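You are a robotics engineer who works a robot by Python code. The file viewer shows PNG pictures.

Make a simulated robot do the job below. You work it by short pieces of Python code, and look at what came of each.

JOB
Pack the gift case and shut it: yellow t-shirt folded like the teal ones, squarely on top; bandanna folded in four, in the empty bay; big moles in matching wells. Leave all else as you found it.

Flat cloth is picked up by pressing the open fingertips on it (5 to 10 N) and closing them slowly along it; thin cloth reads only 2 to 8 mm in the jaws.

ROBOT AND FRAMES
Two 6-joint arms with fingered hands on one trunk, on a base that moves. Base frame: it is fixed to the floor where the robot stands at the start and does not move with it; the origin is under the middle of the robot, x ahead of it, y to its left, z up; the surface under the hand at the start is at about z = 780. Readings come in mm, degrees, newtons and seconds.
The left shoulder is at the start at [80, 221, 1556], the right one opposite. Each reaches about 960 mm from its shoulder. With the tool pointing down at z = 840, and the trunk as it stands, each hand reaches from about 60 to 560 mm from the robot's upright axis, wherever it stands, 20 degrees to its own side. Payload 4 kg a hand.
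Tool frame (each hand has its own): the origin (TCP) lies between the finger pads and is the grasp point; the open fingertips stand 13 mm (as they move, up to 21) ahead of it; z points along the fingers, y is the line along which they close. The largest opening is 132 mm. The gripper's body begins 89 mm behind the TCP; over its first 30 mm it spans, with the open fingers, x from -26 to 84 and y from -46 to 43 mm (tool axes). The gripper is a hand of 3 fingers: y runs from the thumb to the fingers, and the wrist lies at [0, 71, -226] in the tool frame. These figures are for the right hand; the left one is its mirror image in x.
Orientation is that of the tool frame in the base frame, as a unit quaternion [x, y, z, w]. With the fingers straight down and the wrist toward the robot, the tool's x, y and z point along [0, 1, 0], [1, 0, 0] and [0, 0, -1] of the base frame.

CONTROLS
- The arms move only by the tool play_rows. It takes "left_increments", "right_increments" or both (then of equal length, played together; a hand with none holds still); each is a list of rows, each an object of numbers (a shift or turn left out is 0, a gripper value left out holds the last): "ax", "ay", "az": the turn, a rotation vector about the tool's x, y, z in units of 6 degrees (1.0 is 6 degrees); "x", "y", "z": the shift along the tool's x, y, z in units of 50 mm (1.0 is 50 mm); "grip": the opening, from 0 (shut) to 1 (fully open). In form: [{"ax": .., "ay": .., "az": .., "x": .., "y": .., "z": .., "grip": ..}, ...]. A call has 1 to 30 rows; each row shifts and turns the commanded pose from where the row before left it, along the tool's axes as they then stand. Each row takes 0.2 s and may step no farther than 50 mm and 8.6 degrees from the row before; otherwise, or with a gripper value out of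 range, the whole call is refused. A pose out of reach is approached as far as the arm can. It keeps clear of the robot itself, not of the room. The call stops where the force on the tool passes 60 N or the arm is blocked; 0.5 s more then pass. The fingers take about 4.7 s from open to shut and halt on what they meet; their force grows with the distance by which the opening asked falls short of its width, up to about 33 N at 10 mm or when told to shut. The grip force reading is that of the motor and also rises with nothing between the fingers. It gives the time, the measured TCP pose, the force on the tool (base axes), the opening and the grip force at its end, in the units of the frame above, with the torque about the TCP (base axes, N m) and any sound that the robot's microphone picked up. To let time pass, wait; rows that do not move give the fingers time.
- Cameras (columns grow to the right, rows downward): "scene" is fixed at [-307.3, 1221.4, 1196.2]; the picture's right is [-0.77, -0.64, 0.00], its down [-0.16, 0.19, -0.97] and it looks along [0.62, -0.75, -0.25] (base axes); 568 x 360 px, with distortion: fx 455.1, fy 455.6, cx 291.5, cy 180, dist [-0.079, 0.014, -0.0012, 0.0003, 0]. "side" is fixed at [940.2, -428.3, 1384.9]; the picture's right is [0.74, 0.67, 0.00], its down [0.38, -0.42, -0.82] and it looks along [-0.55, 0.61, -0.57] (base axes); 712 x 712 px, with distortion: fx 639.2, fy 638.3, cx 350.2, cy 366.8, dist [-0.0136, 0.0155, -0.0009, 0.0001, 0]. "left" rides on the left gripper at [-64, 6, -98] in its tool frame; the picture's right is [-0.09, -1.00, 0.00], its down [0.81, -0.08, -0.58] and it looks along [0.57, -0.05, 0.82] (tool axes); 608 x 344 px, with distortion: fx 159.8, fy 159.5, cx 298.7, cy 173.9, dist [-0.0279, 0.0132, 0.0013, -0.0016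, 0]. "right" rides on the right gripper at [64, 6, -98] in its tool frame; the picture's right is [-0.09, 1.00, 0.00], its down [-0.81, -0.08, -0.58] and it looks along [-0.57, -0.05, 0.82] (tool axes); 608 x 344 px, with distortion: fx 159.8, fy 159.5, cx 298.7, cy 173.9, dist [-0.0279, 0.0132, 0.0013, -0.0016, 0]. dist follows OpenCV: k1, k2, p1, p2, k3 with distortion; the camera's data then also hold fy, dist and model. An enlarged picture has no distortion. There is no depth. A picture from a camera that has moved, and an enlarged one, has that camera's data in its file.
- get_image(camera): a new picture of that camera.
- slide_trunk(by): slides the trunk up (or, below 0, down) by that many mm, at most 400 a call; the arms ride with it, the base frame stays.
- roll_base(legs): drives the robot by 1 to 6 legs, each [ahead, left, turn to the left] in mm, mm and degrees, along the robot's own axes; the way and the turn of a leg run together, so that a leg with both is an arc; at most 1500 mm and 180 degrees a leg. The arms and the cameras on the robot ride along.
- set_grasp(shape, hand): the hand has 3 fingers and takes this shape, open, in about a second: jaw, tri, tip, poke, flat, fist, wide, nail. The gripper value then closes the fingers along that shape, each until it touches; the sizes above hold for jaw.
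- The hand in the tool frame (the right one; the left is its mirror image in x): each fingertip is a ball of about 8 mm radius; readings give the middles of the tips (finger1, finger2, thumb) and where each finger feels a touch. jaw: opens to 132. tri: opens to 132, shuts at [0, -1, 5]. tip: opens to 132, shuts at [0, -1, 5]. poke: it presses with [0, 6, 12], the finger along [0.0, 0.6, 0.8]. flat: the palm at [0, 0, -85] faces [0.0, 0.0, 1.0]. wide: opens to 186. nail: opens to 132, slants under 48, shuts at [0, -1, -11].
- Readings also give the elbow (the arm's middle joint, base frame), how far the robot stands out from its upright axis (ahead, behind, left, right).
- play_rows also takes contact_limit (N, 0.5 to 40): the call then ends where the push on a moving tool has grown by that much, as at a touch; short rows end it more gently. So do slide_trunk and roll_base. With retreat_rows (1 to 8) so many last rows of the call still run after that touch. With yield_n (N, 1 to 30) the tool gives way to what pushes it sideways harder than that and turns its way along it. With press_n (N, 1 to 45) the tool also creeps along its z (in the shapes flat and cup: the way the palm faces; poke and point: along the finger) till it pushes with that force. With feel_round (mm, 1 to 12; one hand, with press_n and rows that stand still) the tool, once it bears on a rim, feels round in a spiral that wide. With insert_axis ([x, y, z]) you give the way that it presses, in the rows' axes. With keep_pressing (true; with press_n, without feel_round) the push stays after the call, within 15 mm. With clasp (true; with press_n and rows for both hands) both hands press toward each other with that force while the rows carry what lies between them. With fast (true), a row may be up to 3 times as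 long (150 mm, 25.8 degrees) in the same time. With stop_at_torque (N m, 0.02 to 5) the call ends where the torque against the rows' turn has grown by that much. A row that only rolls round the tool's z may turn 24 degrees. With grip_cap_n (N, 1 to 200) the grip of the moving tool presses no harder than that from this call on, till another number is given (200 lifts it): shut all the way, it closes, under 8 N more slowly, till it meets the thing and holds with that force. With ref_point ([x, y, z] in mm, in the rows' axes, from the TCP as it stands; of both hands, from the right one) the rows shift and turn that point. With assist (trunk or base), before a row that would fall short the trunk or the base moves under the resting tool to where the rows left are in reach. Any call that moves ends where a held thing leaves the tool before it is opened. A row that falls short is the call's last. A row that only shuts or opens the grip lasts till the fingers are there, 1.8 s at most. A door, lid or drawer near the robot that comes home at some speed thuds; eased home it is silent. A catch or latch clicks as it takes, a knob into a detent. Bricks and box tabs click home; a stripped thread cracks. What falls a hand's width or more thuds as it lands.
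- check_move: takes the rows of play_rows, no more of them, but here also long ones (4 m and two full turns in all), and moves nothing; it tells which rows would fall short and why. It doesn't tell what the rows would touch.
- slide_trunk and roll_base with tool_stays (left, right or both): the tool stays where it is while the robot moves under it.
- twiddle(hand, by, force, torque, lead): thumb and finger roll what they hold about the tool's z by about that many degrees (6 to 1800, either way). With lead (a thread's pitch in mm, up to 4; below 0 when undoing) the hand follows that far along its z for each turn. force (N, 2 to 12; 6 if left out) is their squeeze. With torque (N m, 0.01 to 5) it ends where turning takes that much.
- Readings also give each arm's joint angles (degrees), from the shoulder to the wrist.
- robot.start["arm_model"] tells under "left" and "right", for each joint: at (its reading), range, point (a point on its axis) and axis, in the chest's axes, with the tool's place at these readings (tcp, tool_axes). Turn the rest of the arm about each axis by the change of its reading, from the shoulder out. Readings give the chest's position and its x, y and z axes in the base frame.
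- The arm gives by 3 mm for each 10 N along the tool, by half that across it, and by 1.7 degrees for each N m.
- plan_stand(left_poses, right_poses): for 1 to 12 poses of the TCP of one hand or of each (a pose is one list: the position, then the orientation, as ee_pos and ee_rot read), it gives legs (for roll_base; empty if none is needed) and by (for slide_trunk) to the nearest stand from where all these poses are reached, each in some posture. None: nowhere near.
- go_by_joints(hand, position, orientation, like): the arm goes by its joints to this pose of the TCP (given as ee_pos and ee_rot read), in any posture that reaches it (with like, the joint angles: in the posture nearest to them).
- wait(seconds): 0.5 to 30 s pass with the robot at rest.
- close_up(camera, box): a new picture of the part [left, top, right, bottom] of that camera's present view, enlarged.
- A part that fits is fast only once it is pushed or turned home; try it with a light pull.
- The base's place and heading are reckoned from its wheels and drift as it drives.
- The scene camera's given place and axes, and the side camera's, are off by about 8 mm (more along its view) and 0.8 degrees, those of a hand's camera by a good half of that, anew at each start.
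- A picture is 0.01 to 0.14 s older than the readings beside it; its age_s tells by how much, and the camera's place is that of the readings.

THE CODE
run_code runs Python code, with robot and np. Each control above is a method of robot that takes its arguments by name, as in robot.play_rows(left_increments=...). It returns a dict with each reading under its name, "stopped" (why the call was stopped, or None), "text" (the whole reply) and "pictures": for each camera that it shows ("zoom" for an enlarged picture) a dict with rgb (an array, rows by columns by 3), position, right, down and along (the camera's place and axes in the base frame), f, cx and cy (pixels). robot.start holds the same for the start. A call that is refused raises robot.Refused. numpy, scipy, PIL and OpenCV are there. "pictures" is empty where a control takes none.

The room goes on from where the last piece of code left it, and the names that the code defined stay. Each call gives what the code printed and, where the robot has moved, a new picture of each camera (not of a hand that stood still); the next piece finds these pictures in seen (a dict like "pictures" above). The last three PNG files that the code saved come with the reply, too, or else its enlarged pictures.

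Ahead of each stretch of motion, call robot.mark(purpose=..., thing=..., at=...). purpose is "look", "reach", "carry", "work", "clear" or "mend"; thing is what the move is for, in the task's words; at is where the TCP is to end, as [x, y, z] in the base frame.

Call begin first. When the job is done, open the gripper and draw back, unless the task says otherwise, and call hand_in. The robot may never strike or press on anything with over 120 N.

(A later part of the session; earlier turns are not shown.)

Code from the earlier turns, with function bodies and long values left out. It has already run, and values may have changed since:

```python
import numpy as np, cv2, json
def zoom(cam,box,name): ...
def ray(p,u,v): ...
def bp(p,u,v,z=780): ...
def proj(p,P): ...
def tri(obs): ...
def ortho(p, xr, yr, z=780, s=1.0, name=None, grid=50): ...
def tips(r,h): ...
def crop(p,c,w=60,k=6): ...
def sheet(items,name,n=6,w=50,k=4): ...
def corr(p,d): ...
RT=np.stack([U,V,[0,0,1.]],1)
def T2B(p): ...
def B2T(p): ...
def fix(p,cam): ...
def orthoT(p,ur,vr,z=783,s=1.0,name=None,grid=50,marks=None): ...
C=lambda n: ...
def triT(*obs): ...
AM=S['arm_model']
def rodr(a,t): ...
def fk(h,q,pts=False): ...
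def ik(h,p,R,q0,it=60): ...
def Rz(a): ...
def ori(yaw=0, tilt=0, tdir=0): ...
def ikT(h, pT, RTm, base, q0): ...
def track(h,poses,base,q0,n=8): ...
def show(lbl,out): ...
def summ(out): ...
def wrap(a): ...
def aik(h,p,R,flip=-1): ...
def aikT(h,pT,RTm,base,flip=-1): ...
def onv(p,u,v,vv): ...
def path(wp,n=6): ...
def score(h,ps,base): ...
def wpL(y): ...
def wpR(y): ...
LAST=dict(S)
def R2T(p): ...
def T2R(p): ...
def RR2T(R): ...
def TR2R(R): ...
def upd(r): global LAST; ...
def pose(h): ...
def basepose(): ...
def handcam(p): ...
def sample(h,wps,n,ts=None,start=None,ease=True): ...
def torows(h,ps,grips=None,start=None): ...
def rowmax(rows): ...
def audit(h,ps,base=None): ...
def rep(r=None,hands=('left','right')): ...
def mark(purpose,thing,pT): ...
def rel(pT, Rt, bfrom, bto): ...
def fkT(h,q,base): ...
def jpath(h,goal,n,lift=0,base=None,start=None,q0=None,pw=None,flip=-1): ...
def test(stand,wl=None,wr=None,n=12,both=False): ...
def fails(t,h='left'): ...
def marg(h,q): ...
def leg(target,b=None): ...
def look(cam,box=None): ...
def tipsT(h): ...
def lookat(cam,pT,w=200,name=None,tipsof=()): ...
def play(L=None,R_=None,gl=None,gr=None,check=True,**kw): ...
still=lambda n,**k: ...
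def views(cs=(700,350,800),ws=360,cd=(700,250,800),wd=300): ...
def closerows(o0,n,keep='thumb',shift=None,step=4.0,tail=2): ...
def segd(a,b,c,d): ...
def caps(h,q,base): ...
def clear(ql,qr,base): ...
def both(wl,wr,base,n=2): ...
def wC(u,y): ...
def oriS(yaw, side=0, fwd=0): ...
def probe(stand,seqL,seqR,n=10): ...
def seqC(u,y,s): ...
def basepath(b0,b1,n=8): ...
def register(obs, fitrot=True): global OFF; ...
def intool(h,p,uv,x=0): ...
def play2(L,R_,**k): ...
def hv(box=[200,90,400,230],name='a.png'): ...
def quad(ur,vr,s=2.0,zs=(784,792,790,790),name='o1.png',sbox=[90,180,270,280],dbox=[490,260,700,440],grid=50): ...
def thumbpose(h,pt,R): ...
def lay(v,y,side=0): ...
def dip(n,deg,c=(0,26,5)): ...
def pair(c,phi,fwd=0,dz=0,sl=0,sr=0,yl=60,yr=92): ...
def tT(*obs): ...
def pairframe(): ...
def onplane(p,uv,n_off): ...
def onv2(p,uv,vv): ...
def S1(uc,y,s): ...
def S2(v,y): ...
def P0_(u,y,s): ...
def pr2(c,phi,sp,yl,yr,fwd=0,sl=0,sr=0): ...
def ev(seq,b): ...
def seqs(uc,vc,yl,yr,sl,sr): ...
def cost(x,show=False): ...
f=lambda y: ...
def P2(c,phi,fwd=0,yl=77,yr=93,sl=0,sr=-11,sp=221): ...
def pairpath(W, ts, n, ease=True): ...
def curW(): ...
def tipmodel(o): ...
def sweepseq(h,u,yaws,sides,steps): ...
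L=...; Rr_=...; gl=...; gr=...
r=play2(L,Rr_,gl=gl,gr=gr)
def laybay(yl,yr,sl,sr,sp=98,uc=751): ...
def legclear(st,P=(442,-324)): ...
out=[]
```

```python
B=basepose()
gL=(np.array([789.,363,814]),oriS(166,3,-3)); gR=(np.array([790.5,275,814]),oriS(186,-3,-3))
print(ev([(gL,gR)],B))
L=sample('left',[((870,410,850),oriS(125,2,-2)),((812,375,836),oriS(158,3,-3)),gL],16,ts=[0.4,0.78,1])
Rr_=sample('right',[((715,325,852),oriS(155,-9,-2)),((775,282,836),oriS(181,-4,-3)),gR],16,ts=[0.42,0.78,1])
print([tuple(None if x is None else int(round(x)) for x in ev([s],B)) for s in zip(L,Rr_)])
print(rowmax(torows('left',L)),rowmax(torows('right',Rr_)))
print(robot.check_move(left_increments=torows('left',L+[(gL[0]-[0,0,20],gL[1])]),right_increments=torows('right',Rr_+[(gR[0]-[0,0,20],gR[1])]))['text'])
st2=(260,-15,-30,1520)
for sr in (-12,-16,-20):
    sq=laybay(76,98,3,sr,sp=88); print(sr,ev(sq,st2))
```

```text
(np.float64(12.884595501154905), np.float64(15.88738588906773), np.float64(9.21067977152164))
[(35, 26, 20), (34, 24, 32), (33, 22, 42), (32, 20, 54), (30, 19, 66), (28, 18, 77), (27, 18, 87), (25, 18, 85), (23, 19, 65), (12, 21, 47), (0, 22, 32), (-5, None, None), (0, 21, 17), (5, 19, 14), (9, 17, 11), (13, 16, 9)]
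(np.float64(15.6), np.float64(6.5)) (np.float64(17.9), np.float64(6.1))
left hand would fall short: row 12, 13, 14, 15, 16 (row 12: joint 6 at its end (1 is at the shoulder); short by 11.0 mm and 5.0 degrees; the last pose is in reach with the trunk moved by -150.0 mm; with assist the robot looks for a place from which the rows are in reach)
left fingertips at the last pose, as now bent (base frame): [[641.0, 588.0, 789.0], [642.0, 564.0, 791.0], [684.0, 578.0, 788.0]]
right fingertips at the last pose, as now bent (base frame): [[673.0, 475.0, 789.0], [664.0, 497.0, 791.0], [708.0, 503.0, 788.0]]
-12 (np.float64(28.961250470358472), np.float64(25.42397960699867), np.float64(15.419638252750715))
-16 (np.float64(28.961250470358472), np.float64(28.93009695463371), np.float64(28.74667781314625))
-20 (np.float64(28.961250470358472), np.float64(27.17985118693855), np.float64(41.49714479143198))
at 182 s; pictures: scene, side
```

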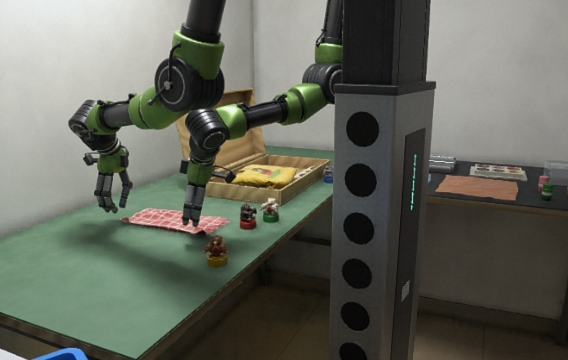

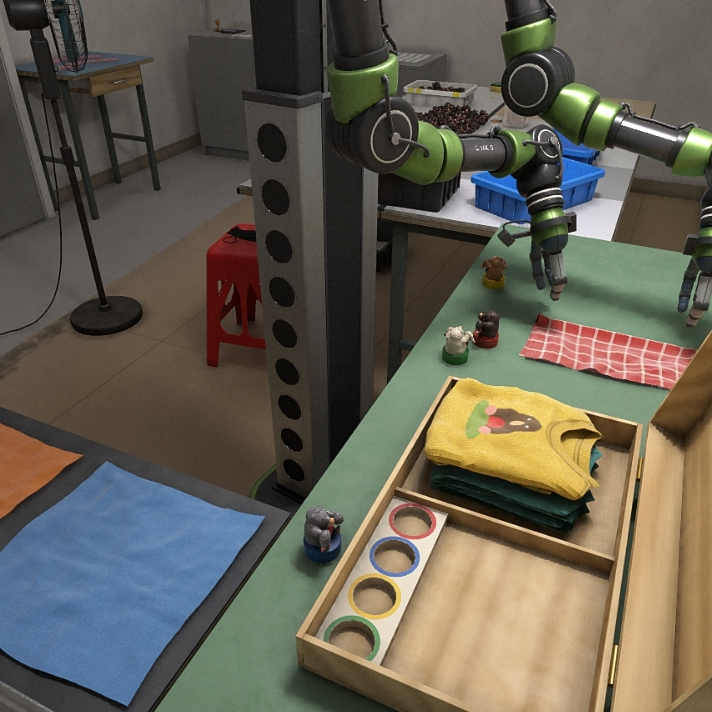

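```python
print(AM['left']['range'])
for p,R in L[7:]: print(np.round(p),np.round(aikT('left',p,R,B)))
for z in (795,820,850,880,910,940):
    print(z,[np.round(aikT('left',(789,363,z),oriS(y,3,-3),B))[[4,5,6]].tolist() for y in (175,166,155,145,135,120)])
```

```text
[[-107.0, 107.0], [-66.0, 124.0], [0.0, 0.0], [2.0, 147.0], [-164.0, 164.0], [-115.0, 115.0], [-172.0, 172.0]]
[857. 404. 849.] [ -5.   1.   0.  84.  26. -55. 139.]
[845. 396. 846.] [ -7.  -1.   0.  85.  21. -51. 149.]
[832. 388. 843.] [-10.  -3.   0.  87.  15. -49. 160.]
[820. 380. 839.] [-13.  -4.   0.  88.   8. -47. 172.]
[811. 375. 836.] [ -15.   -5.    0.   88.    1.  -46. -177.]
[804. 371. 831.] [ -17.   -6.    0.   88.   -2.  -45. -172.]
[798. 367. 825.] [ -18.   -6.    0.   87.   -5.  -44. -167.]
[793. 365. 819.] [ -19.   -7.    0.   86.   -7.  -43. -163.]
[789. 363. 814.] [ -20.   -7.    0.   86.  -10.  -43. -159.]
795 [[-19.0, -42.0, -143.0], [-10.0, -39.0, -158.0], [2.0, -38.0, -178.0], [13.0, -40.0, 164.0], [22.0, -43.0, 148.0], [32.0, -51.0, 127.0]]
820 [[-18.0, -46.0, -145.0], [-10.0, -44.0, -159.0], [2.0, -43.0, -178.0], [12.0, -44.0, 165.0], [21.0, -47.0, 150.0], [30.0, -55.0, 130.0]]
850 [[-17.0, -51.0, -147.0], [-9.0, -49.0, -161.0], [2.0, -48.0, -178.0], [11.0, -49.0, 167.0], [19.0, -52.0, 152.0], [28.0, -59.0, 133.0]]
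880 [[-16.0, -56.0, -149.0], [-8.0, -54.0, -161.0], [2.0, -53.0, -178.0], [10.0, -54.0, 168.0], [18.0, -57.0, 154.0], [27.0, -64.0, 136.0]]
910 [[-15.0, -61.0, -150.0], [-8.0, -59.0, -162.0], [1.0, -58.0, -178.0], [10.0, -59.0, 169.0], [17.0, -62.0, 156.0], [26.0, -68.0, 139.0]]
940 [[-14.0, -66.0, -152.0], [-7.0, -64.0, -163.0], [1.0, -63.0, -177.0], [9.0, -64.0, 170.0], [16.0, -67.0, 157.0], [25.0, -73.0, 141.0]]
at 182 s; pictures: none, as the robot has not moved
```

```python
def evq(seq,b):
    # branch-aware: q7 continuous from the CCW branch
    ml=[];mr=[];cl=[]
    for (pl,Rl),(pr_,Rr) in seq:
        ql=aikT('left',pl,Rl,b);qr=aikT('right',pr_,Rr,b)
        if ql is None or qr is None: return -99,-99,-99
        ql=ql.copy()
        if ql[6]<-60: ql[6]+=360
        ml.append(marg('left',ql));mr.append(marg('right',qr));cl.append(clear(ql,qr,b))
    return int(min(ml)),int(min(mr)),int(min(cl))
for z in (795,850,940):
    print(z,[np.round(aikT('right',(790,275,z),oriS(y,-3,-3),B))[[4,5,6]].tolist() for y in (120,140,160,175,186)])
pin=[((np.array([789.,363,z]),oriS(166,3,-3)),(np.array([790.5,275,z]),oriS(186,-3,-3))) for z in (795,940)]
out=[]
for u in (260,300,340,380):
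  for v in (0,50,100,150,200,250):
    for hd in (20,10,0,-10,-20,-30):
      for ch in (1400,1460,1520):
        st=(u,v,hd,ch)
        if legclear(st)<35: continue
        a_=evq(pin,st)
        if min(a_[:2])<3 or a_[2]<0: continue
        b_=max([(min(x[0],x[1],x[2]+5),x,c2) for c2 in (1340,1400,1460,1520) for x in [evq(laybay(76,98,3,-20,sp=88),(u,v,hd,c2))]])
        out.append((st,a_,b_))
print(len(out))
for o in sorted(out,key=lambda o:-min(o[1][0],o[1][1],o[2][0]))[:10]: print(o)
print()
for o in sorted([o for o in out if o[0][3]==1520],key=lambda o:-min(o[1][0],o[1][1]))[:15]: print(o)
```

```text
795 [[-39.0, -74.0, -78.0], [-38.0, -62.0, -95.0], [-32.0, -50.0, -117.0], [-23.0, -43.0, -137.0], [-12.0, -39.0, -155.0]]
850 [[-38.0, -82.0, -84.0], [-36.0, -70.0, -102.0], [-29.0, -59.0, -123.0], [-19.0, -52.0, -142.0], [-10.0, -49.0, -158.0]]
940 [[-37.0, -95.0, -94.0], [-33.0, -83.0, -111.0], [-25.0, -72.0, -130.0], [-17.0, -66.0, -147.0], [-9.0, -64.0, -161.0]]
165
((300, 100, -20, 1400), (12, 17, 8), (15, (17, 15, 41), 1340))
((340, 50, -20, 1400), (10, 13, 8), (10, (27, 10, 41), 1340))
((300, 50, -10, 1400), (18, 15, 8), (9, (18, 9, 41), 1340))
((340, 100, -20, 1460), (7, 10, 8), (9, (28, 9, 41), 1340))
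((300, 150, -30, 1400), (6, 18, 8), (15, (15, 21, 41), 1340))
((340, 100, -20, 1400), (6, 30, 8), (9, (28, 9, 41), 1340))
((300, 0, 0, 1400), (23, 12, 8), (5, (19, 5, 27), 1340))
((340, 100, -30, 1400), (4, 18, 8), (15, (29, 15, 41), 1340))
((340, 50, -10, 1400), (12, 27, 8), (3, (29, 3, 41), 1340))
((340, 50, -10, 1460), (13, 5, 8), (3, (29, 3, 41), 1340))

((340, 50, 20, 1520), (22, 28, 8), (-99, (-99, -99, -99), 1520))
((380, 50, 20, 1520), (22, 32, 8), (-99, (-99, -99, -99), 1520))
((300, 50, 20, 1520), (21, 20, 8), (-99, (-99, -99, -99), 1520))
((380, 0, 20, 1520), (24, 19, 8), (-22, (13, -22, 30), 1340))
((340, 100, 10, 1520), (16, 29, 8), (-99, (-99, -99, -99), 1520))
((380, 50, 10, 1520), (16, 22, 8), (-17, (3, -17, 41), 1340))
((300, 100, 10, 1520), (15, 20, 8), (-99, (-99, -99, -99), 1520))
((380, 100, 20, 1520), (15, 25, 8), (-99, (-99, -99, -99), 1520))
((260, 100, 20, 1520), (14, 25, 8), (-99, (-99, -99, -99), 1520))
((300, 100, 20, 1520), (14, 32, 8), (-99, (-99, -99, -99), 1520))
((340, 50, 10, 1520), (22, 14, 8), (-99, (-99, -99, -99), 1520))
((340, 100, 20, 1520), (14, 29, 8), (-99, (-99, -99, -99), 1520))
((340, 100, 0, 1520), (14, 16, 8), (-99, (-99, -99, -99), 1520))
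((380, 100, 10, 1520), (14, 31, 8), (-99, (-99, -99, -99), 1520))
((340, 0, 20, 1520), (28, 11, 8), (-99, (-99, -99, -99), 1520))
at 182 s; pictures: none, as the robot has not moved
```

```python
def evq(seq,b,full=False):
    ml=[];mr=[];cl=[]
    for (pl,Rl),(pr_,Rr) in seq:
        ql=aikT('left',pl,Rl,b);qr=aikT('right',pr_,Rr,b)
        if ql is None or qr is None:
            ml.append(-99 if ql is None else 0);mr.append(-99 if qr is None else 0);cl.append(0); continue
        ql=ql.copy();qr=qr.copy()
        if ql[6]<-60: ql[6]+=360
        if qr[6]>90: qr[6]-=360
        ml.append(marg('left',ql));mr.append(marg('right',qr));cl.append(clear(ql,qr,b))
    if full: return [(int(a),int(b),int(c)) for a,b,c in zip(ml,mr,cl)]
    return int(min(ml)),int(min(mr)),int(min(cl))
for v in (250,200,170,140,110):
  for u,hd in ((340,-8.8),(340,0),(300,-8.8),(380,-8.8),(340,-18)):
    print((u,v,hd),evq(pin,(u,v,hd,1520),True),evq(pin,(u,v,hd,1460),True))
```

```text
(340, 250, -8.8) [(-5, 34, 9), (-7, 23, 8)] [(-6, 28, 9), (-8, 20, 8)]
(340, 250, 0) [(-7, 28, 9), (-9, 24, 8)] [(-8, 25, 9), (-9, 22, 8)]
(300, 250, -8.8) [(-3, 29, 9), (-6, 20, 8)] [(-4, 25, 8), (-6, 18, 8)]
(380, 250, -8.8) [(-9, 28, 9), (-10, 25, 8)] [(-9, 25, 9), (-10, 23, 8)]
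(340, 250, -18) [(-1, 29, 9), (-4, 21, 8)] [(-2, 26, 8), (-5, 19, 8)]
(340, 200, -8.8) [(9, 30, 8), (3, 29, 8)] [(6, 35, 8), (1, 26, 8)]
(340, 200, 0) [(5, 33, 9), (0, 29, 8)] [(2, 30, 8), (-1, 27, 8)]
(300, 200, -8.8) [(9, 19, 8), (3, 26, 8)] [(6, 32, 8), (1, 23, 8)]
(380, 200, -8.8) [(6, 34, 9), (2, 29, 8)] [(3, 30, 8), (0, 28, 8)]
(340, 200, -18) [(7, 19, 8), (3, 27, 8)] [(4, 33, 8), (5, 24, 8)]
(340, 170, -8.8) [(12, 23, 8), (8, 32, 8)] [(9, 39, 8), (7, 29, 8)]
(340, 170, 0) [(13, 33, 9), (6, 32, 8)] [(9, 33, 8), (4, 30, 8)]
(300, 170, -8.8) [(17, 10, 8), (9, 30, 8)] [(13, 32, 8), (6, 26, 8)]
(380, 170, -8.8) [(6, 32, 8), (2, 33, 8)] [(3, 34, 8), (3, 31, 8)]
(340, 170, -18) [(7, 10, 8), (4, 30, 8)] [(5, 32, 8), (5, 27, 8)]
(340, 140, -8.8) [(12, 15, 8), (9, 35, 8)] [(10, 35, 8), (10, 32, 8)]
(340, 140, 0) [(17, 27, 8), (11, 36, 8)] [(14, 37, 8), (9, 33, 8)]
(300, 140, -8.8) [(18, -5, 8), (14, 33, 8)] [(15, 26, 8), (11, 29, 8)]
(380, 140, -8.8) [(6, 26, 8), (3, 36, 8)] [(4, 38, 8), (4, 34, 8)]
(340, 140, -18) [(8, -7, 8), (5, 34, 8)] [(6, 25, 8), (6, 30, 8)]
(340, 110, -8.8) [(13, 2, 8), (10, 39, 8)] [(10, 28, 8), (11, 34, 8)]
(340, 110, 0) [(17, 19, 8), (14, 39, 8)] [(15, 38, 8), (14, 36, 8)]
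(300, 110, -8.8) [(0, -99, 0), (16, 37, 8)] [(16, 17, 8), (16, 32, 8)]
(380, 110, -8.8) [(7, 17, 8), (4, 40, 8)] [(5, 36, 8), (5, 37, 8)]
(340, 110, -18) [(0, -99, 0), (6, 37, 8)] [(7, 17, 8), (7, 33, 8)]
at 182 s; pictures: none, as the robot has not moved
```

```python
def whole(ut=715):
    return pin+[pr2((770,260,985),65,88,76,97,0,3,-6),pr2((ut+15,130,1010),38,88,76,98,0,3,-12),pr2((ut,-50,1010),12,88,76,98,0,3,-18),pr2((ut+15,-230,1000),0,88,76,98,0,3,-20)]+laybay(76,98,3,-20,sp=88)
out=[]
for u in (260,280,300,320,340):
  for v in (40,70,100,130):
    for hd in (-10,-15,-20,-25,-30):
      for ch in (1340,1370,1400):
        st=(u,v,hd,ch)
        if legclear(st)<35: continue
        e_=evq(whole(),st); out.append((min(e_[0],e_[1],e_[2]+5),st,e_))
out.sort(key=lambda o:-o[0])
for o in out[:8]: print(o,evq(whole(),o[1],True))
```

```text
(7, (300, 130, -30, 1400), (7, 10, 8)) [(7, 12, 8), (12, 24, 8), (9, 26, 16), (7, 12, 29), (12, 10, 40), (24, 20, 41), (14, 30, 41), (30, 24, 41), (42, 20, 41), (40, 20, 41)]
(6, (300, 100, -25, 1400), (7, 6, 8)) [(10, 9, 8), (15, 28, 8), (11, 25, 16), (7, 9, 29), (11, 6, 40), (23, 17, 41), (17, 25, 41), (32, 20, 41), (43, 17, 41), (39, 17, 41)]
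(6, (320, 130, -25, 1400), (6, 8, 8)) [(6, 26, 8), (10, 26, 8), (8, 23, 16), (6, 9, 29), (13, 8, 40), (26, 14, 41), (7, 25, 41), (27, 18, 41), (40, 14, 41), (38, 14, 41)]
(5, (320, 100, -25, 1400), (5, 5, 8)) [(7, 18, 8), (12, 29, 8), (9, 23, 16), (5, 8, 29), (11, 5, 40), (23, 13, 41), (23, 23, 41), (36, 17, 41), (42, 14, 41), (39, 14, 41)]
(4, (300, 130, -25, 1370), (4, 4, 8)) [(9, 28, 8), (12, 24, 8), (8, 21, 16), (4, 6, 29), (9, 4, 40), (22, 14, 41), (7, 29, 41), (28, 22, 41), (42, 17, 41), (38, 18, 41)]
(4, (320, 100, -20, 1400), (8, 4, 8)) [(9, 24, 8), (14, 29, 8), (10, 21, 16), (8, 6, 29), (12, 4, 40), (24, 10, 41), (12, 20, 41), (28, 14, 41), (41, 11, 41), (39, 11, 41)]
(4, (320, 130, -30, 1400), (4, 9, 8)) [(5, 20, 8), (9, 25, 8), (6, 25, 16), (4, 10, 29), (12, 9, 40), (24, 18, 41), (20, 28, 41), (34, 21, 41), (42, 17, 41), (40, 17, 41)]
(3, (280, 130, -30, 1370), (3, 6, 8)) [(10, 13, 8), (14, 23, 8), (8, 25, 16), (3, 9, 29), (8, 6, 40), (21, 15, 41), (14, 33, 41), (31, 28, 41), (44, 23, 41), (36, 24, 41)]
at 182 s; pictures: none, as the robot has not moved
```

```python
B=basepose(); st1=(318,158,B[2],B[3])
gL=(np.array([789.,363,845]),oriS(166,3,-3)); gR=(np.array([790.5,275,845]),oriS(186,-3,-3))
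print(evq(pin,st1,True))
aL=rel(*gL,B,st1); aR=rel(*gR,B,st1); print(np.round(aL[0]),np.round(aR[0]))
n=14
L=jpath('left',aL,n,lift=6); Rr_=jpath('right',aR,n,lift=6)
print(evq(list(zip(L,Rr_)),B,True)); print(np.round([p for p,_ in L][::2]).tolist(),np.round([p for p,_ in Rr_][::2]).tolist())
print(rowmax(torows('left',L)),rowmax(torows('right',Rr_)))
print(robot.check_move(left_increments=torows('left',L),right_increments=torows('right',Rr_))['text'][:300]); print(leg(st1))
```

```text
[(15, 13, 8), (11, 32, 8)]
[809. 544. 845.] [811. 456. 845.]
[(34, 25, 12), (33, 28, 7), (31, 30, 3), (29, 31, -1), (28, 33, -2), (26, 34, -5), (24, 35, -2), (22, 37, -2), (20, 38, 3), (19, 38, 6), (17, 36, 6), (15, 34, 3), (14, 33, 4), (13, 31, 8)]
[[894.0, 428.0, 841.0], [882.0, 451.0, 839.0], [867.0, 474.0, 838.0], [851.0, 496.0, 839.0], [836.0, 514.0, 839.0], [823.0, 529.0, 841.0], [813.0, 540.0, 843.0]] [[670.0, 419.0, 840.0], [680.0, 432.0, 837.0], [695.0, 444.0, 837.0], [715.0, 452.0, 838.0], [741.0, 457.0, 839.0], [769.0, 458.0, 841.0], [797.0, 457.0, 843.0]]
(np.float64(13.9), np.float64(5.9)) (np.float64(14.4), np.float64(5.6))
every row is in reach
left fingertips at the last pose, as now bent (base frame): [[608.0, 767.0, 840.0], [609.0, 744.0, 842.0], [652.0, 757.0, 839.0]]
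right fingertips at the last pose, as now bent (base frame): [[641.0, 655.0, 840.0], [632.0, 677.0, 843.0], [676.0, 682.0, 840.0]]
[8.1, -182.2, 0.0]
at 182 s; pictures: scene, side
```

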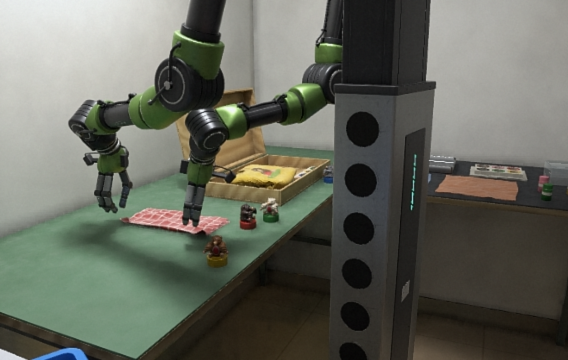

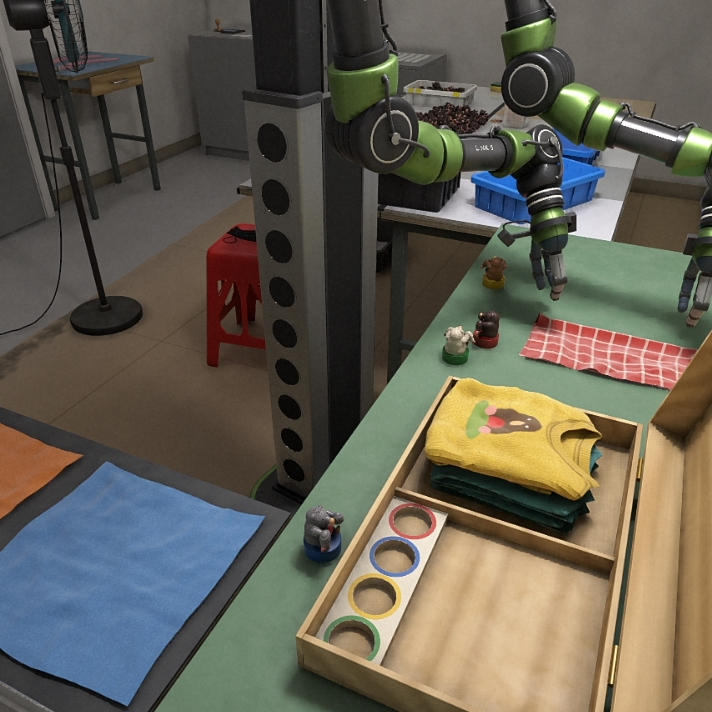

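```python
L=jpath('left',aL,n,lift=6,pw=0.85); Rr_=jpath('right',aR,n,lift=6,pw=[1.25,1.25,1,1,1,1,1])
e_=evq(list(zip(L,Rr_)),B,True); print(e_, rowmax(torows('left',L)),rowmax(torows('right',Rr_)), min(p[2] for p,_ in L),min(p[2] for p,_ in Rr_))
assert min(x[2] for x in e_)>2 and min(p[2] for p,_ in L+Rr_)>828
mark('reach','bandanna (second fold)',gR[0]-[0,0,50])
r=play(L,Rr_,gl=46,gr=46)
r=robot.roll_base(legs=[leg(st1)]); rep(r); print(np.round(basepose(),1))
qa=lookat('scene',(790,320,820),300,'a.png',('left','right'));qb=lookat('side',(790,320,820),300,'b.png',('left','right'));
quad((620,960),(210,430),s=1.8,zs=(786,786,786,786),name='c.png',sbox=[120,180,260,270],dbox=[490,280,712,440])
```

```text
[(34, 25, 16), (32, 28, 14), (30, 29, 13), (28, 30, 9), (26, 31, 8), (24, 32, 5), (23, 34, 6), (21, 35, 5), (19, 37, 8), (18, 38, 10), (16, 36, 13), (15, 34, 7), (14, 33, 5), (13, 31, 8)] (np.float64(18.3), np.float64(6.5)) (np.float64(18.0), np.float64(5.6)) 837.7389226754717 825.6873510532372
Traceback (most recent call last):
  File "code102", line 3, in <module>
    assert min(x[2] for x in e_)>2 and min(p[2] for p,_ in L+Rr_)>828
           ^^^^^^^^^^^^^^^^^^^^^^^^^^^^^^^^^^^^^^^^^^^^^^^^^^^^^^^^^^
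AssertionError
at 182 s; pictures: none, as the robot has not moved
```

```python
Rr_=jpath('right',aR,n,lift=18,pw=[1.25,1.25,1,1,1,1,1])
e_=evq(list(zip(L,Rr_)),B,True); print(e_, min(p[2] for p,_ in Rr_))
assert min(x[2] for x in e_)>-3 and min(p[2] for p,_ in L+Rr_)>828
mark('reach','bandanna (second fold)',gR[0]-[0,0,50])
r=play(L,Rr_,gl=46,gr=46)
r=robot.roll_base(legs=[leg(st1)]); rep(r); print(np.round(basepose(),1))
qa=lookat('scene',(790,320,820),300,'a.png',('left','right'));qb=lookat('side',(790,320,820),300,'b.png',('left','right'));
quad((620,960),(210,430),s=1.8,zs=(786,786,786,786),name='c.png',sbox=[120,180,260,270],dbox=[490,280,712,440])
```

```text
[(34, 25, 14), (32, 27, 11), (30, 29, 9), (28, 30, 4), (26, 31, 2), (24, 32, 0), (23, 33, 1), (21, 35, 1), (19, 36, 5), (18, 38, 8), (16, 38, 13), (15, 35, 6), (14, 33, 5), (13, 31, 8)] 835.652283732333
t 185.6 stopped None {}
left T [809.5 543.8 845.1] y [-0.97  0.24  0.05] z [-0.06 -0.04 -1.  ] F [0.3, -0.1, 0.1] open 44.8 gf 0.0 tips [[-12.3, 30.6, 6.2], [11.4, 30.8, 5.3], [0.2, -32.2, 4.6]] {}
right T [810.7 456.6 846.3] y [-0.99 -0.1   0.05] z [-0.05  0.05 -1.  ] F [-0.8, -0.3, -0.7] open 43.8 gf 0.0 tips [[12.1, 31.5, 5.6], [-12.5, 31.0, 6.9], [0.0, -32.2, 4.7]] {}
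["left joints allow a turn about the tool's z of: [110.0, -10.0]", "right joints allow a turn about the tool's z of: [40.0, -20.0]"]
t 187.3 stopped None {}
left T [788.2 363.  843.8] y [-0.97  0.24  0.05] z [-0.06 -0.04 -1.  ] F [0.3, -0.4, -0.2] open 44.8 gf 0.0 tips [[-12.3, 30.6, 6.2], [11.4, 30.8, 5.3], [0.2, -32.2, 4.6]] {}
right T [789.5 276.6 845.8] y [-0.99 -0.1   0.05] z [-0.06  0.05 -1.  ] F [-0.7, 0.4, -0.8] open 43.8 gf 0.0 tips [[12.1, 31.5, 5.6], [-12.5, 31.0, 6.9], [0.0, -32.2, 4.7]] {}
[ 319.6  160.7   -9.  1520.4]
at 187 s; pictures: scene, right, left, side, a.png, b.png, c.png
```

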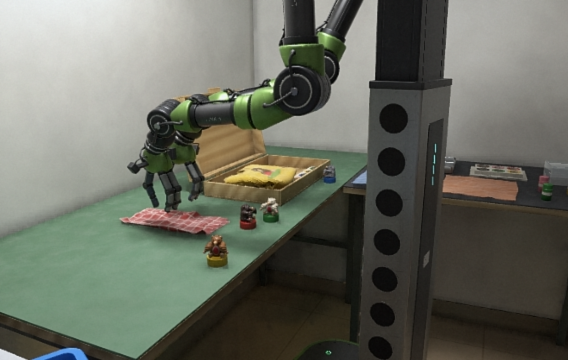

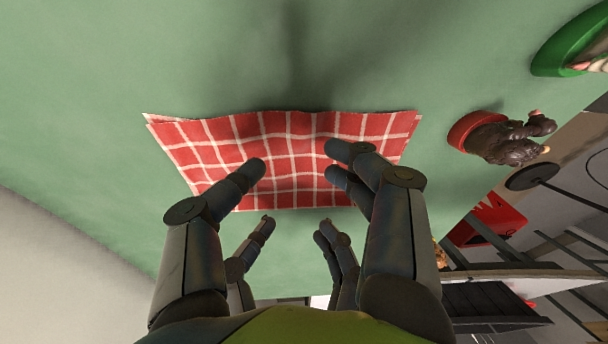

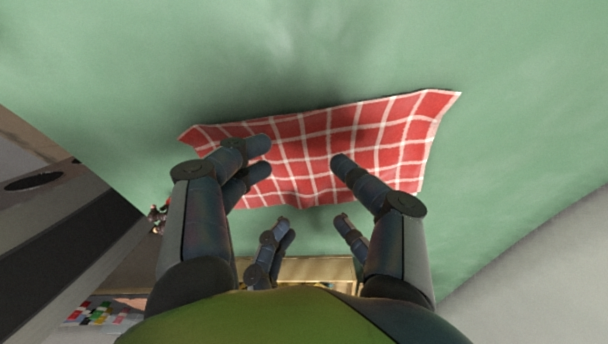

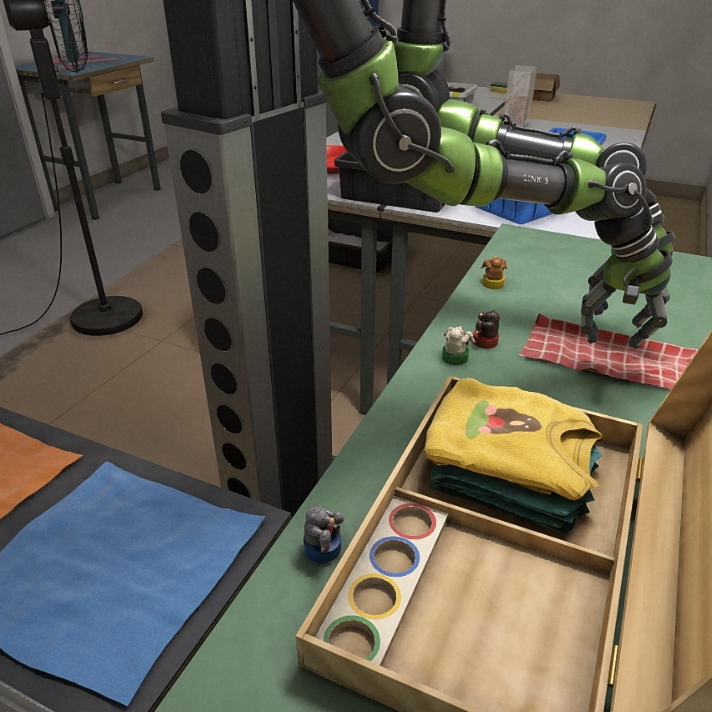

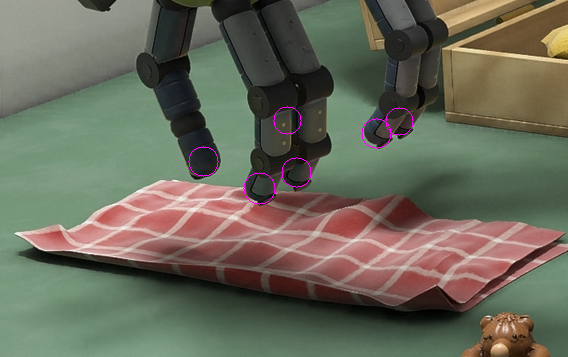

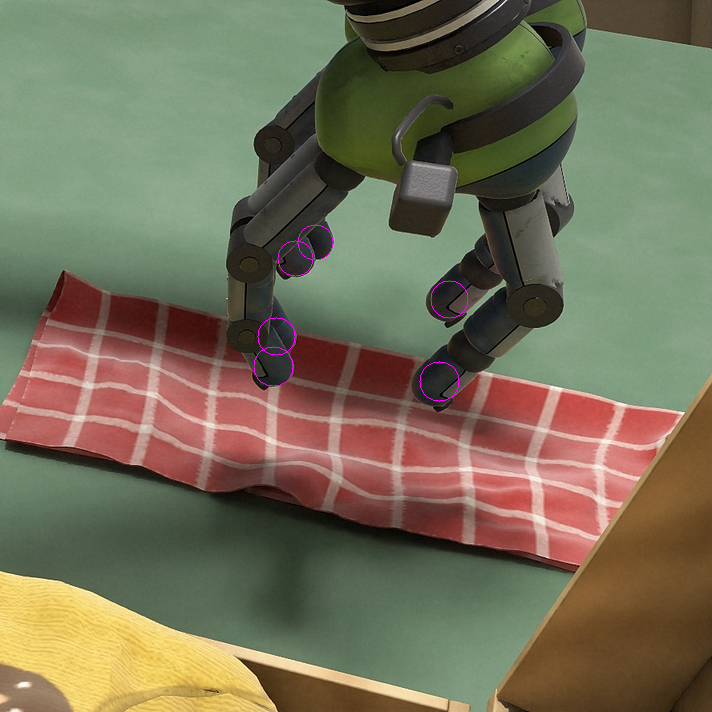

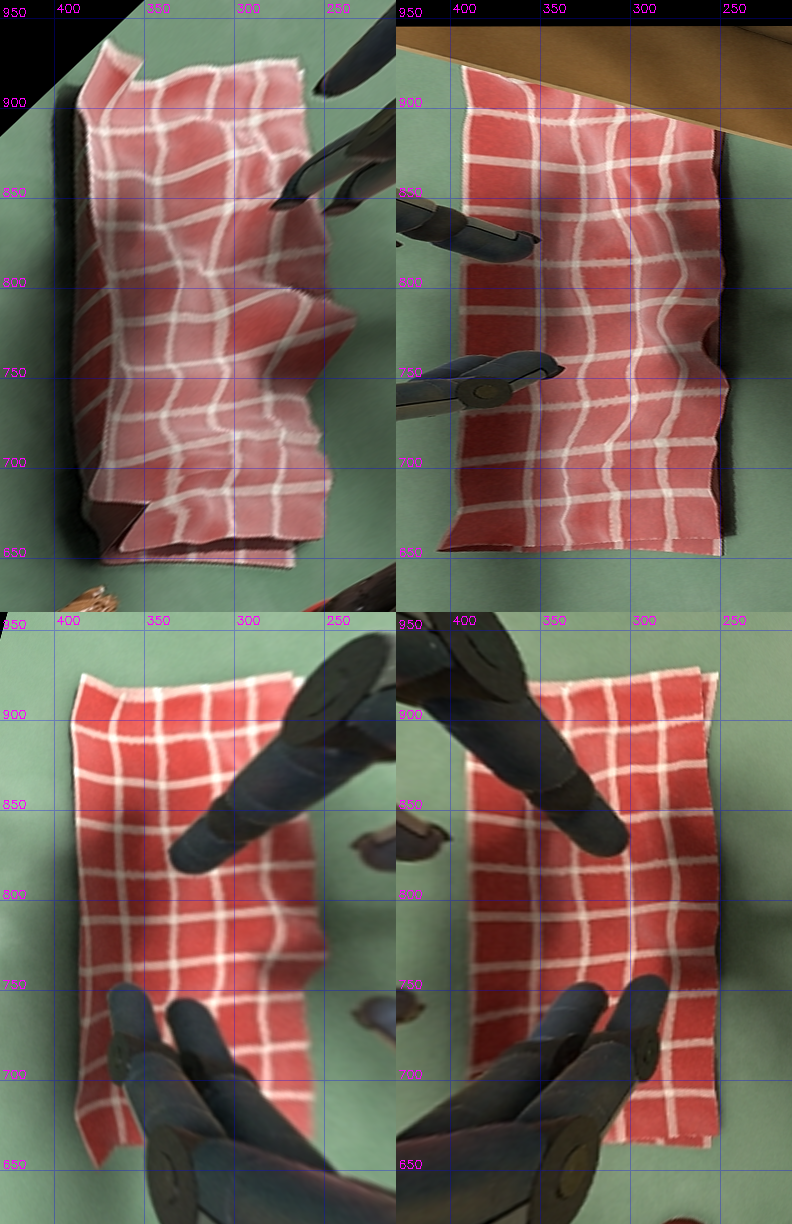

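```python
gL=(np.array([788.,363.5,799.5]),oriS(166,2,-3)); gR=(np.array([792.,276,799.5]),oriS(185,-2,-3))
print(evq([(gL,gR)],basepose(),True))
L=sample('left',[gL],6);Rr_=sample('right',[gR],6)
mark('reach','bandanna (second fold)',gR[0])
r=play(L,Rr_)
r=robot.play_rows(left_increments=still(5),right_increments=still(5),press_n=8); rep(r); print(r['text'][:1500])
print(np.round(tipsT('left'),1),np.round(tipsT('right'),1))
qa=lookat('scene',(790,320,800),250,'a.png',('left','right'));qb=lookat('side',(790,320,800),250,'b.png',('left','right'));hv();
```

```text
[(14, 14, 4)]
t 188.9 stopped None {}
left T [787.8 360.8 800.6] y [-0.97  0.24  0.05] z [-0.06 -0.02 -1.  ] F [0.0, -0.1, 0.8] open 44.8 gf 0.0 tips [[-12.3, 30.6, 6.2], [11.4, 30.8, 5.3], [0.2, -32.2, 4.6]] {}
right T [791.7 273.2 800.1] y [-0.99 -0.09  0.05] z [-0.05  0.04 -1.  ] F [-0.3, -0.5, -0.1] open 43.8 gf 0.1 tips [[12.1, 31.5, 5.6], [-12.5, 31.0, 6.9], [0.0, -32.2, 4.7]] {}
["left joints allow a turn about the tool's z of: [200.0, -10.0]", "right joints allow a turn about the tool's z of: [30.0, -20.0]"]
t 190.4 stopped None {}
left T [788.2 360.8 796. ] y [-0.97  0.24  0.04] z [-0.05 -0.02 -1.  ] F [0.1, 0.6, 6.7] open 45.1 gf 0.1 tips [[-12.3, 30.6, 6.2], [11.4, 30.8, 5.3], [-0.6, -31.6, 4.5]] {}
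right T [792.5 273.9 796.3] y [-1.   -0.09  0.04] z [-0.04  0.04 -1.  ] F [-0.7, -2.1, 7.3] open 45.1 gf 0.1 tips [[12.1, 31.5, 5.6], [-12.5, 31.0, 6.9], [0.1, -32.0, 3.0]] {}
t: 190.4
left_ee_pos: [661.9, 575.7, 796.0]
left_ee_rot: [0.724, -0.69, -0.003, 0.025]
left_force: [0.1, 0.6, 6.7]
left_mean force: [0.37, 0.2, 4.84]
left_moment: [0.08, -0.19, 0.05]
left_opening: 45.1
left_grip_force: 0.1
left_shape: jaw
left_fingertips: [[-12.3, 30.6, 6.2], [11.4, 30.8, 5.3], [-0.6, -31.6, 4.5]]
left_joint angles: [12.2, -9.2, 0.0, 85.1, 18.0, -41.2, 153.4]
left_elbow: [296.0, 468.0, 1144.0]
right_ee_pos: [690.9, 493.7, 796.3]
right_ee_rot: [0.828, -0.561, -0.027, 0.005]
right_force: [-0.7, -2.1, 7.3]
right_mean force: [-0.06, -1.41, 5.43]
right_moment: [0.09, -0.33, -0.04]
right_opening: 45.1
right_grip_force: 0.1
right_shape: jaw
right_fingertips: [[12.1, 31.5, 5.6], [-12.5, 31.0, 6.9], [0.1, -32.0, 3.0]]
right_joint angles: [-50.7, 26.4, 0.0, 38.9, -34.2, -37.6, -119.9]
right_elbow: [483.0, 210.0, 1202.0]
left joints allow a turn about the tool's z of: [200.0, -10.0]
right joints allow a turn about the tool's z of: [20.0, -20.0]
trunk travel left (down, up): [-773.0, 67.0]
robot x, y, heading: [270.2, 249.8, 7.6]
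stands out: [520.0, 290.0, 370.0, 320.0]
chest position: [269.2, 246.8, 1520.5]
chest axes: [[0.9905, 0.1374, -0.0006], [-0.1374, 0.9905, -0.0005], [0.0005, 0.0005, 1.0]]
[[761.2 379.9 790.7]
 [755.4 357.  792.3]
 [818.8 353.7 790.2]] [[762.  259.2 791.4]
 [760.3 283.8 791.1]
 [824.3 276.8 792.1]]
at 190 s; pictures: scene, right, left, side, b.png, a.png
```

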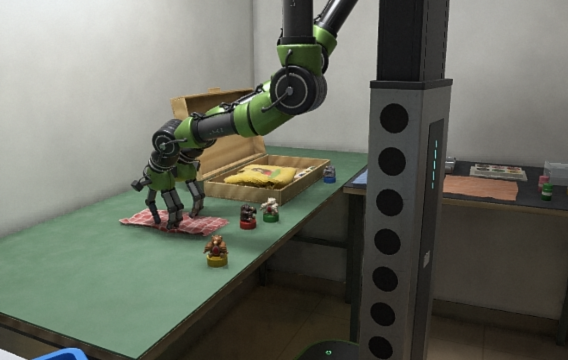

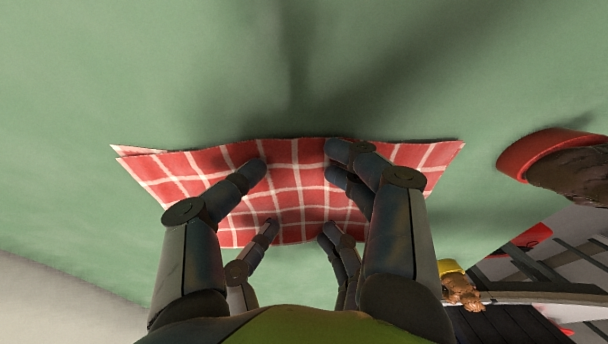

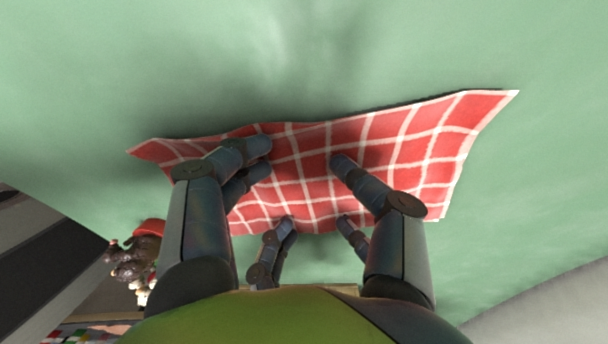

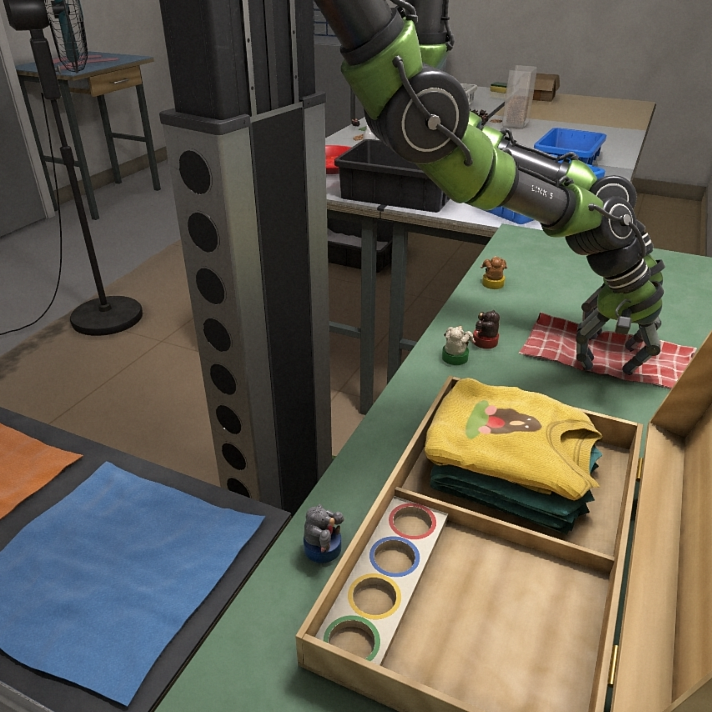

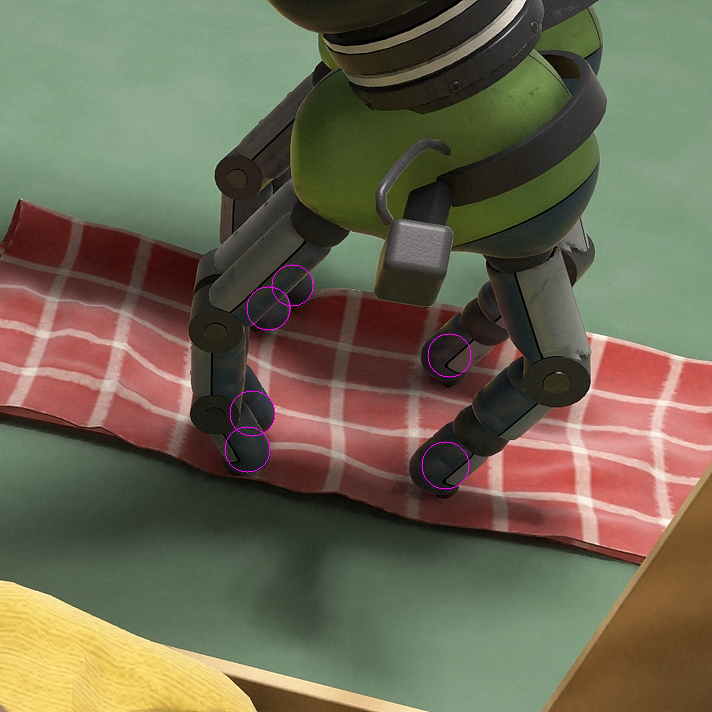

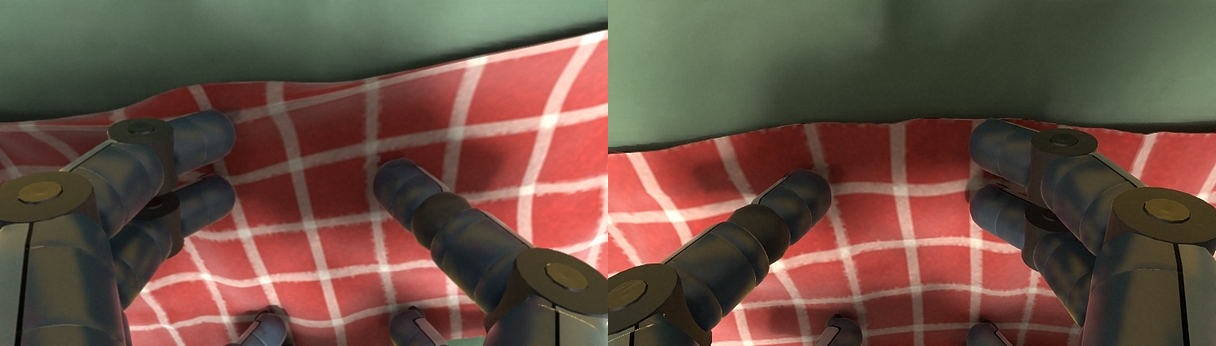

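```python
mark('work','bandanna (pinch the middle)',pose('right')[0])
rows=dip(2,-1.5,(0,-32,5))+still(3)
r=robot.play_rows(left_increments=rows,right_increments=rows,press_n=8); rep(r)
def cop(h):
    F=RT.T@np.array(LAST[h+'_force']);M=RT.T@np.array(LAST[h+'_moment'])*1000; M=M-np.cross([0,0,-14],F); return np.round(F,1),np.round([-M[1]/F[2],M[0]/F[2]],1)
print(cop('left'),cop('right'));print(np.round(tipsT('left'),1),np.round(tipsT('right'),1)); hv();
```

```text
t 191.9 stopped None {}
left T [789.1 360.8 796.7] y [-0.97  0.24  0.06] z [-0.07 -0.01 -1.  ] F [0.2, 0.5, 9.2] open 44.8 gf 0.0 tips [[-12.3, 30.6, 6.2], [11.4, 30.8, 5.3], [-0.5, -30.6, 4.0]] {}
right T [792.1 274.2 798.1] y [-0.99 -0.09  0.06] z [-0.07  0.04 -1.  ] F [-2.9, -1.1, 8.9] open 44.1 gf 0.1 tips [[12.1, 31.5, 5.6], [-12.5, 31.0, 6.9], [0.5, -32.1, 3.7]] {}
(array([0.3, 0.4, 9.2]), array([31.2,  6.9])) (array([-3.1, -0.2,  8.9]), array([57.7, -7.2]))
[[762.  380.2 792.1]
 [756.1 357.2 793.7]
 [818.5 353.8 790.8]] [[761.4 259.7 794. ]
 [759.8 284.3 793.7]
 [823.8 276.7 792.4]]
at 192 s; pictures: scene, side, a.png
```

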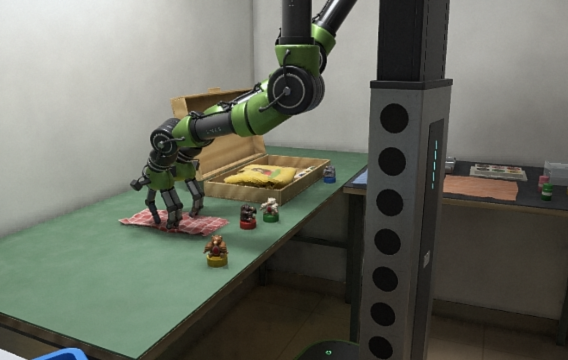

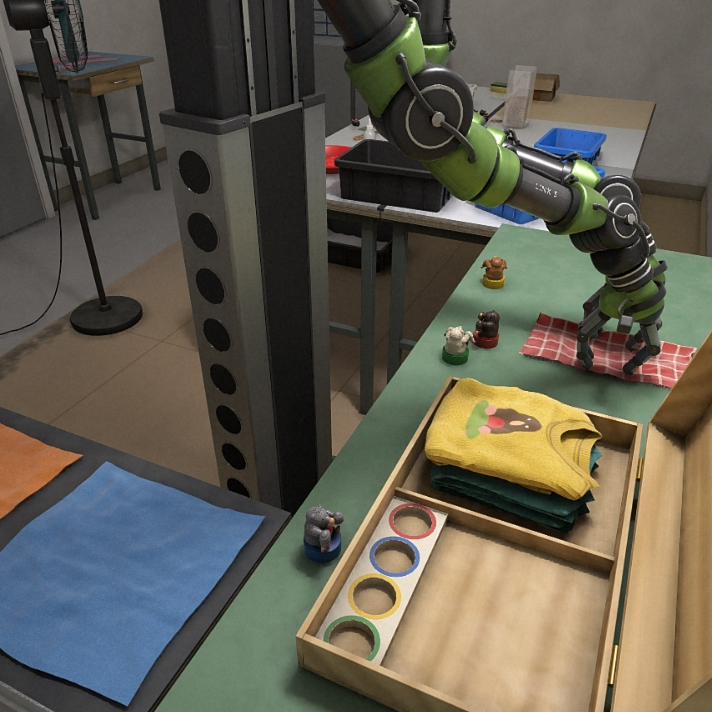

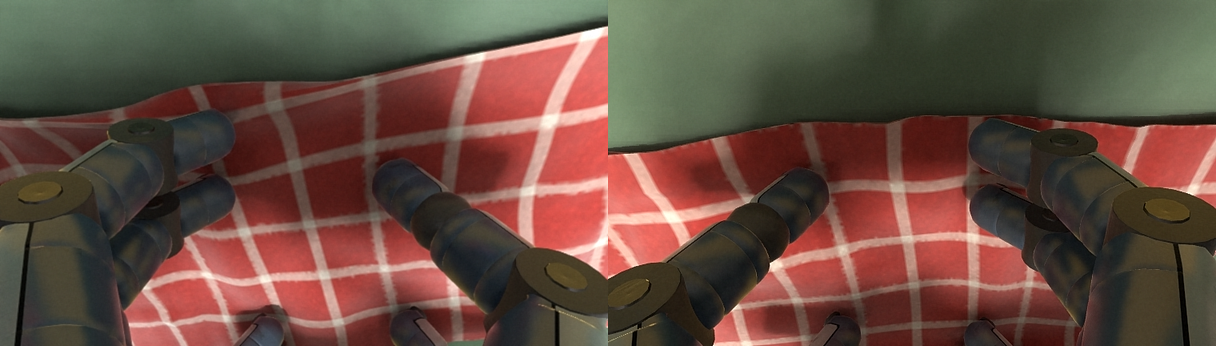

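```python
r=robot.play_rows(left_increments=dip(2,2.8,(0,-32,5))+still(3),right_increments=dip(2,3.2,(0,-32,5))+still(3),press_n=8); rep(r)
print(cop('left'),cop('right'));print(np.round(tipsT('left'),1),np.round(tipsT('right'),1)); hv();
```

```text
t 193.5 stopped None {}
left T [787.6 361.  795.4] y [-0.97  0.24  0.02] z [-0.03 -0.02 -1.  ] F [-0.8, 1.1, 7.7] open 45.8 gf 0.1 tips [[-12.3, 30.6, 6.2], [11.4, 30.8, 5.3], [0.0, -32.3, 4.9]] {}
right T [791.7 274.7 795.9] y [-1.   -0.09  0.01] z [-0.02  0.04 -1.  ] F [-0.5, -0.6, 7.4] open 47.6 gf 0.0 tips [[12.3, 31.3, 5.5], [-12.5, 31.0, 6.9], [0.2, -34.5, 3.7]] {}
(array([-0.5,  1.3,  7.7]), array([26.1, -8.5])) (array([-0.7, -0.4,  7.4]), array([33.9, -3.3]))
[[760.7 380.2 789.5]
 [754.8 357.3 791.1]
 [818.7 353.  789.8]] [[761.5 259.9 790.3]
 [759.6 284.7 789.9]
 [826.  277.6 791.8]]
at 194 s; pictures: scene, right, side, a.png
```

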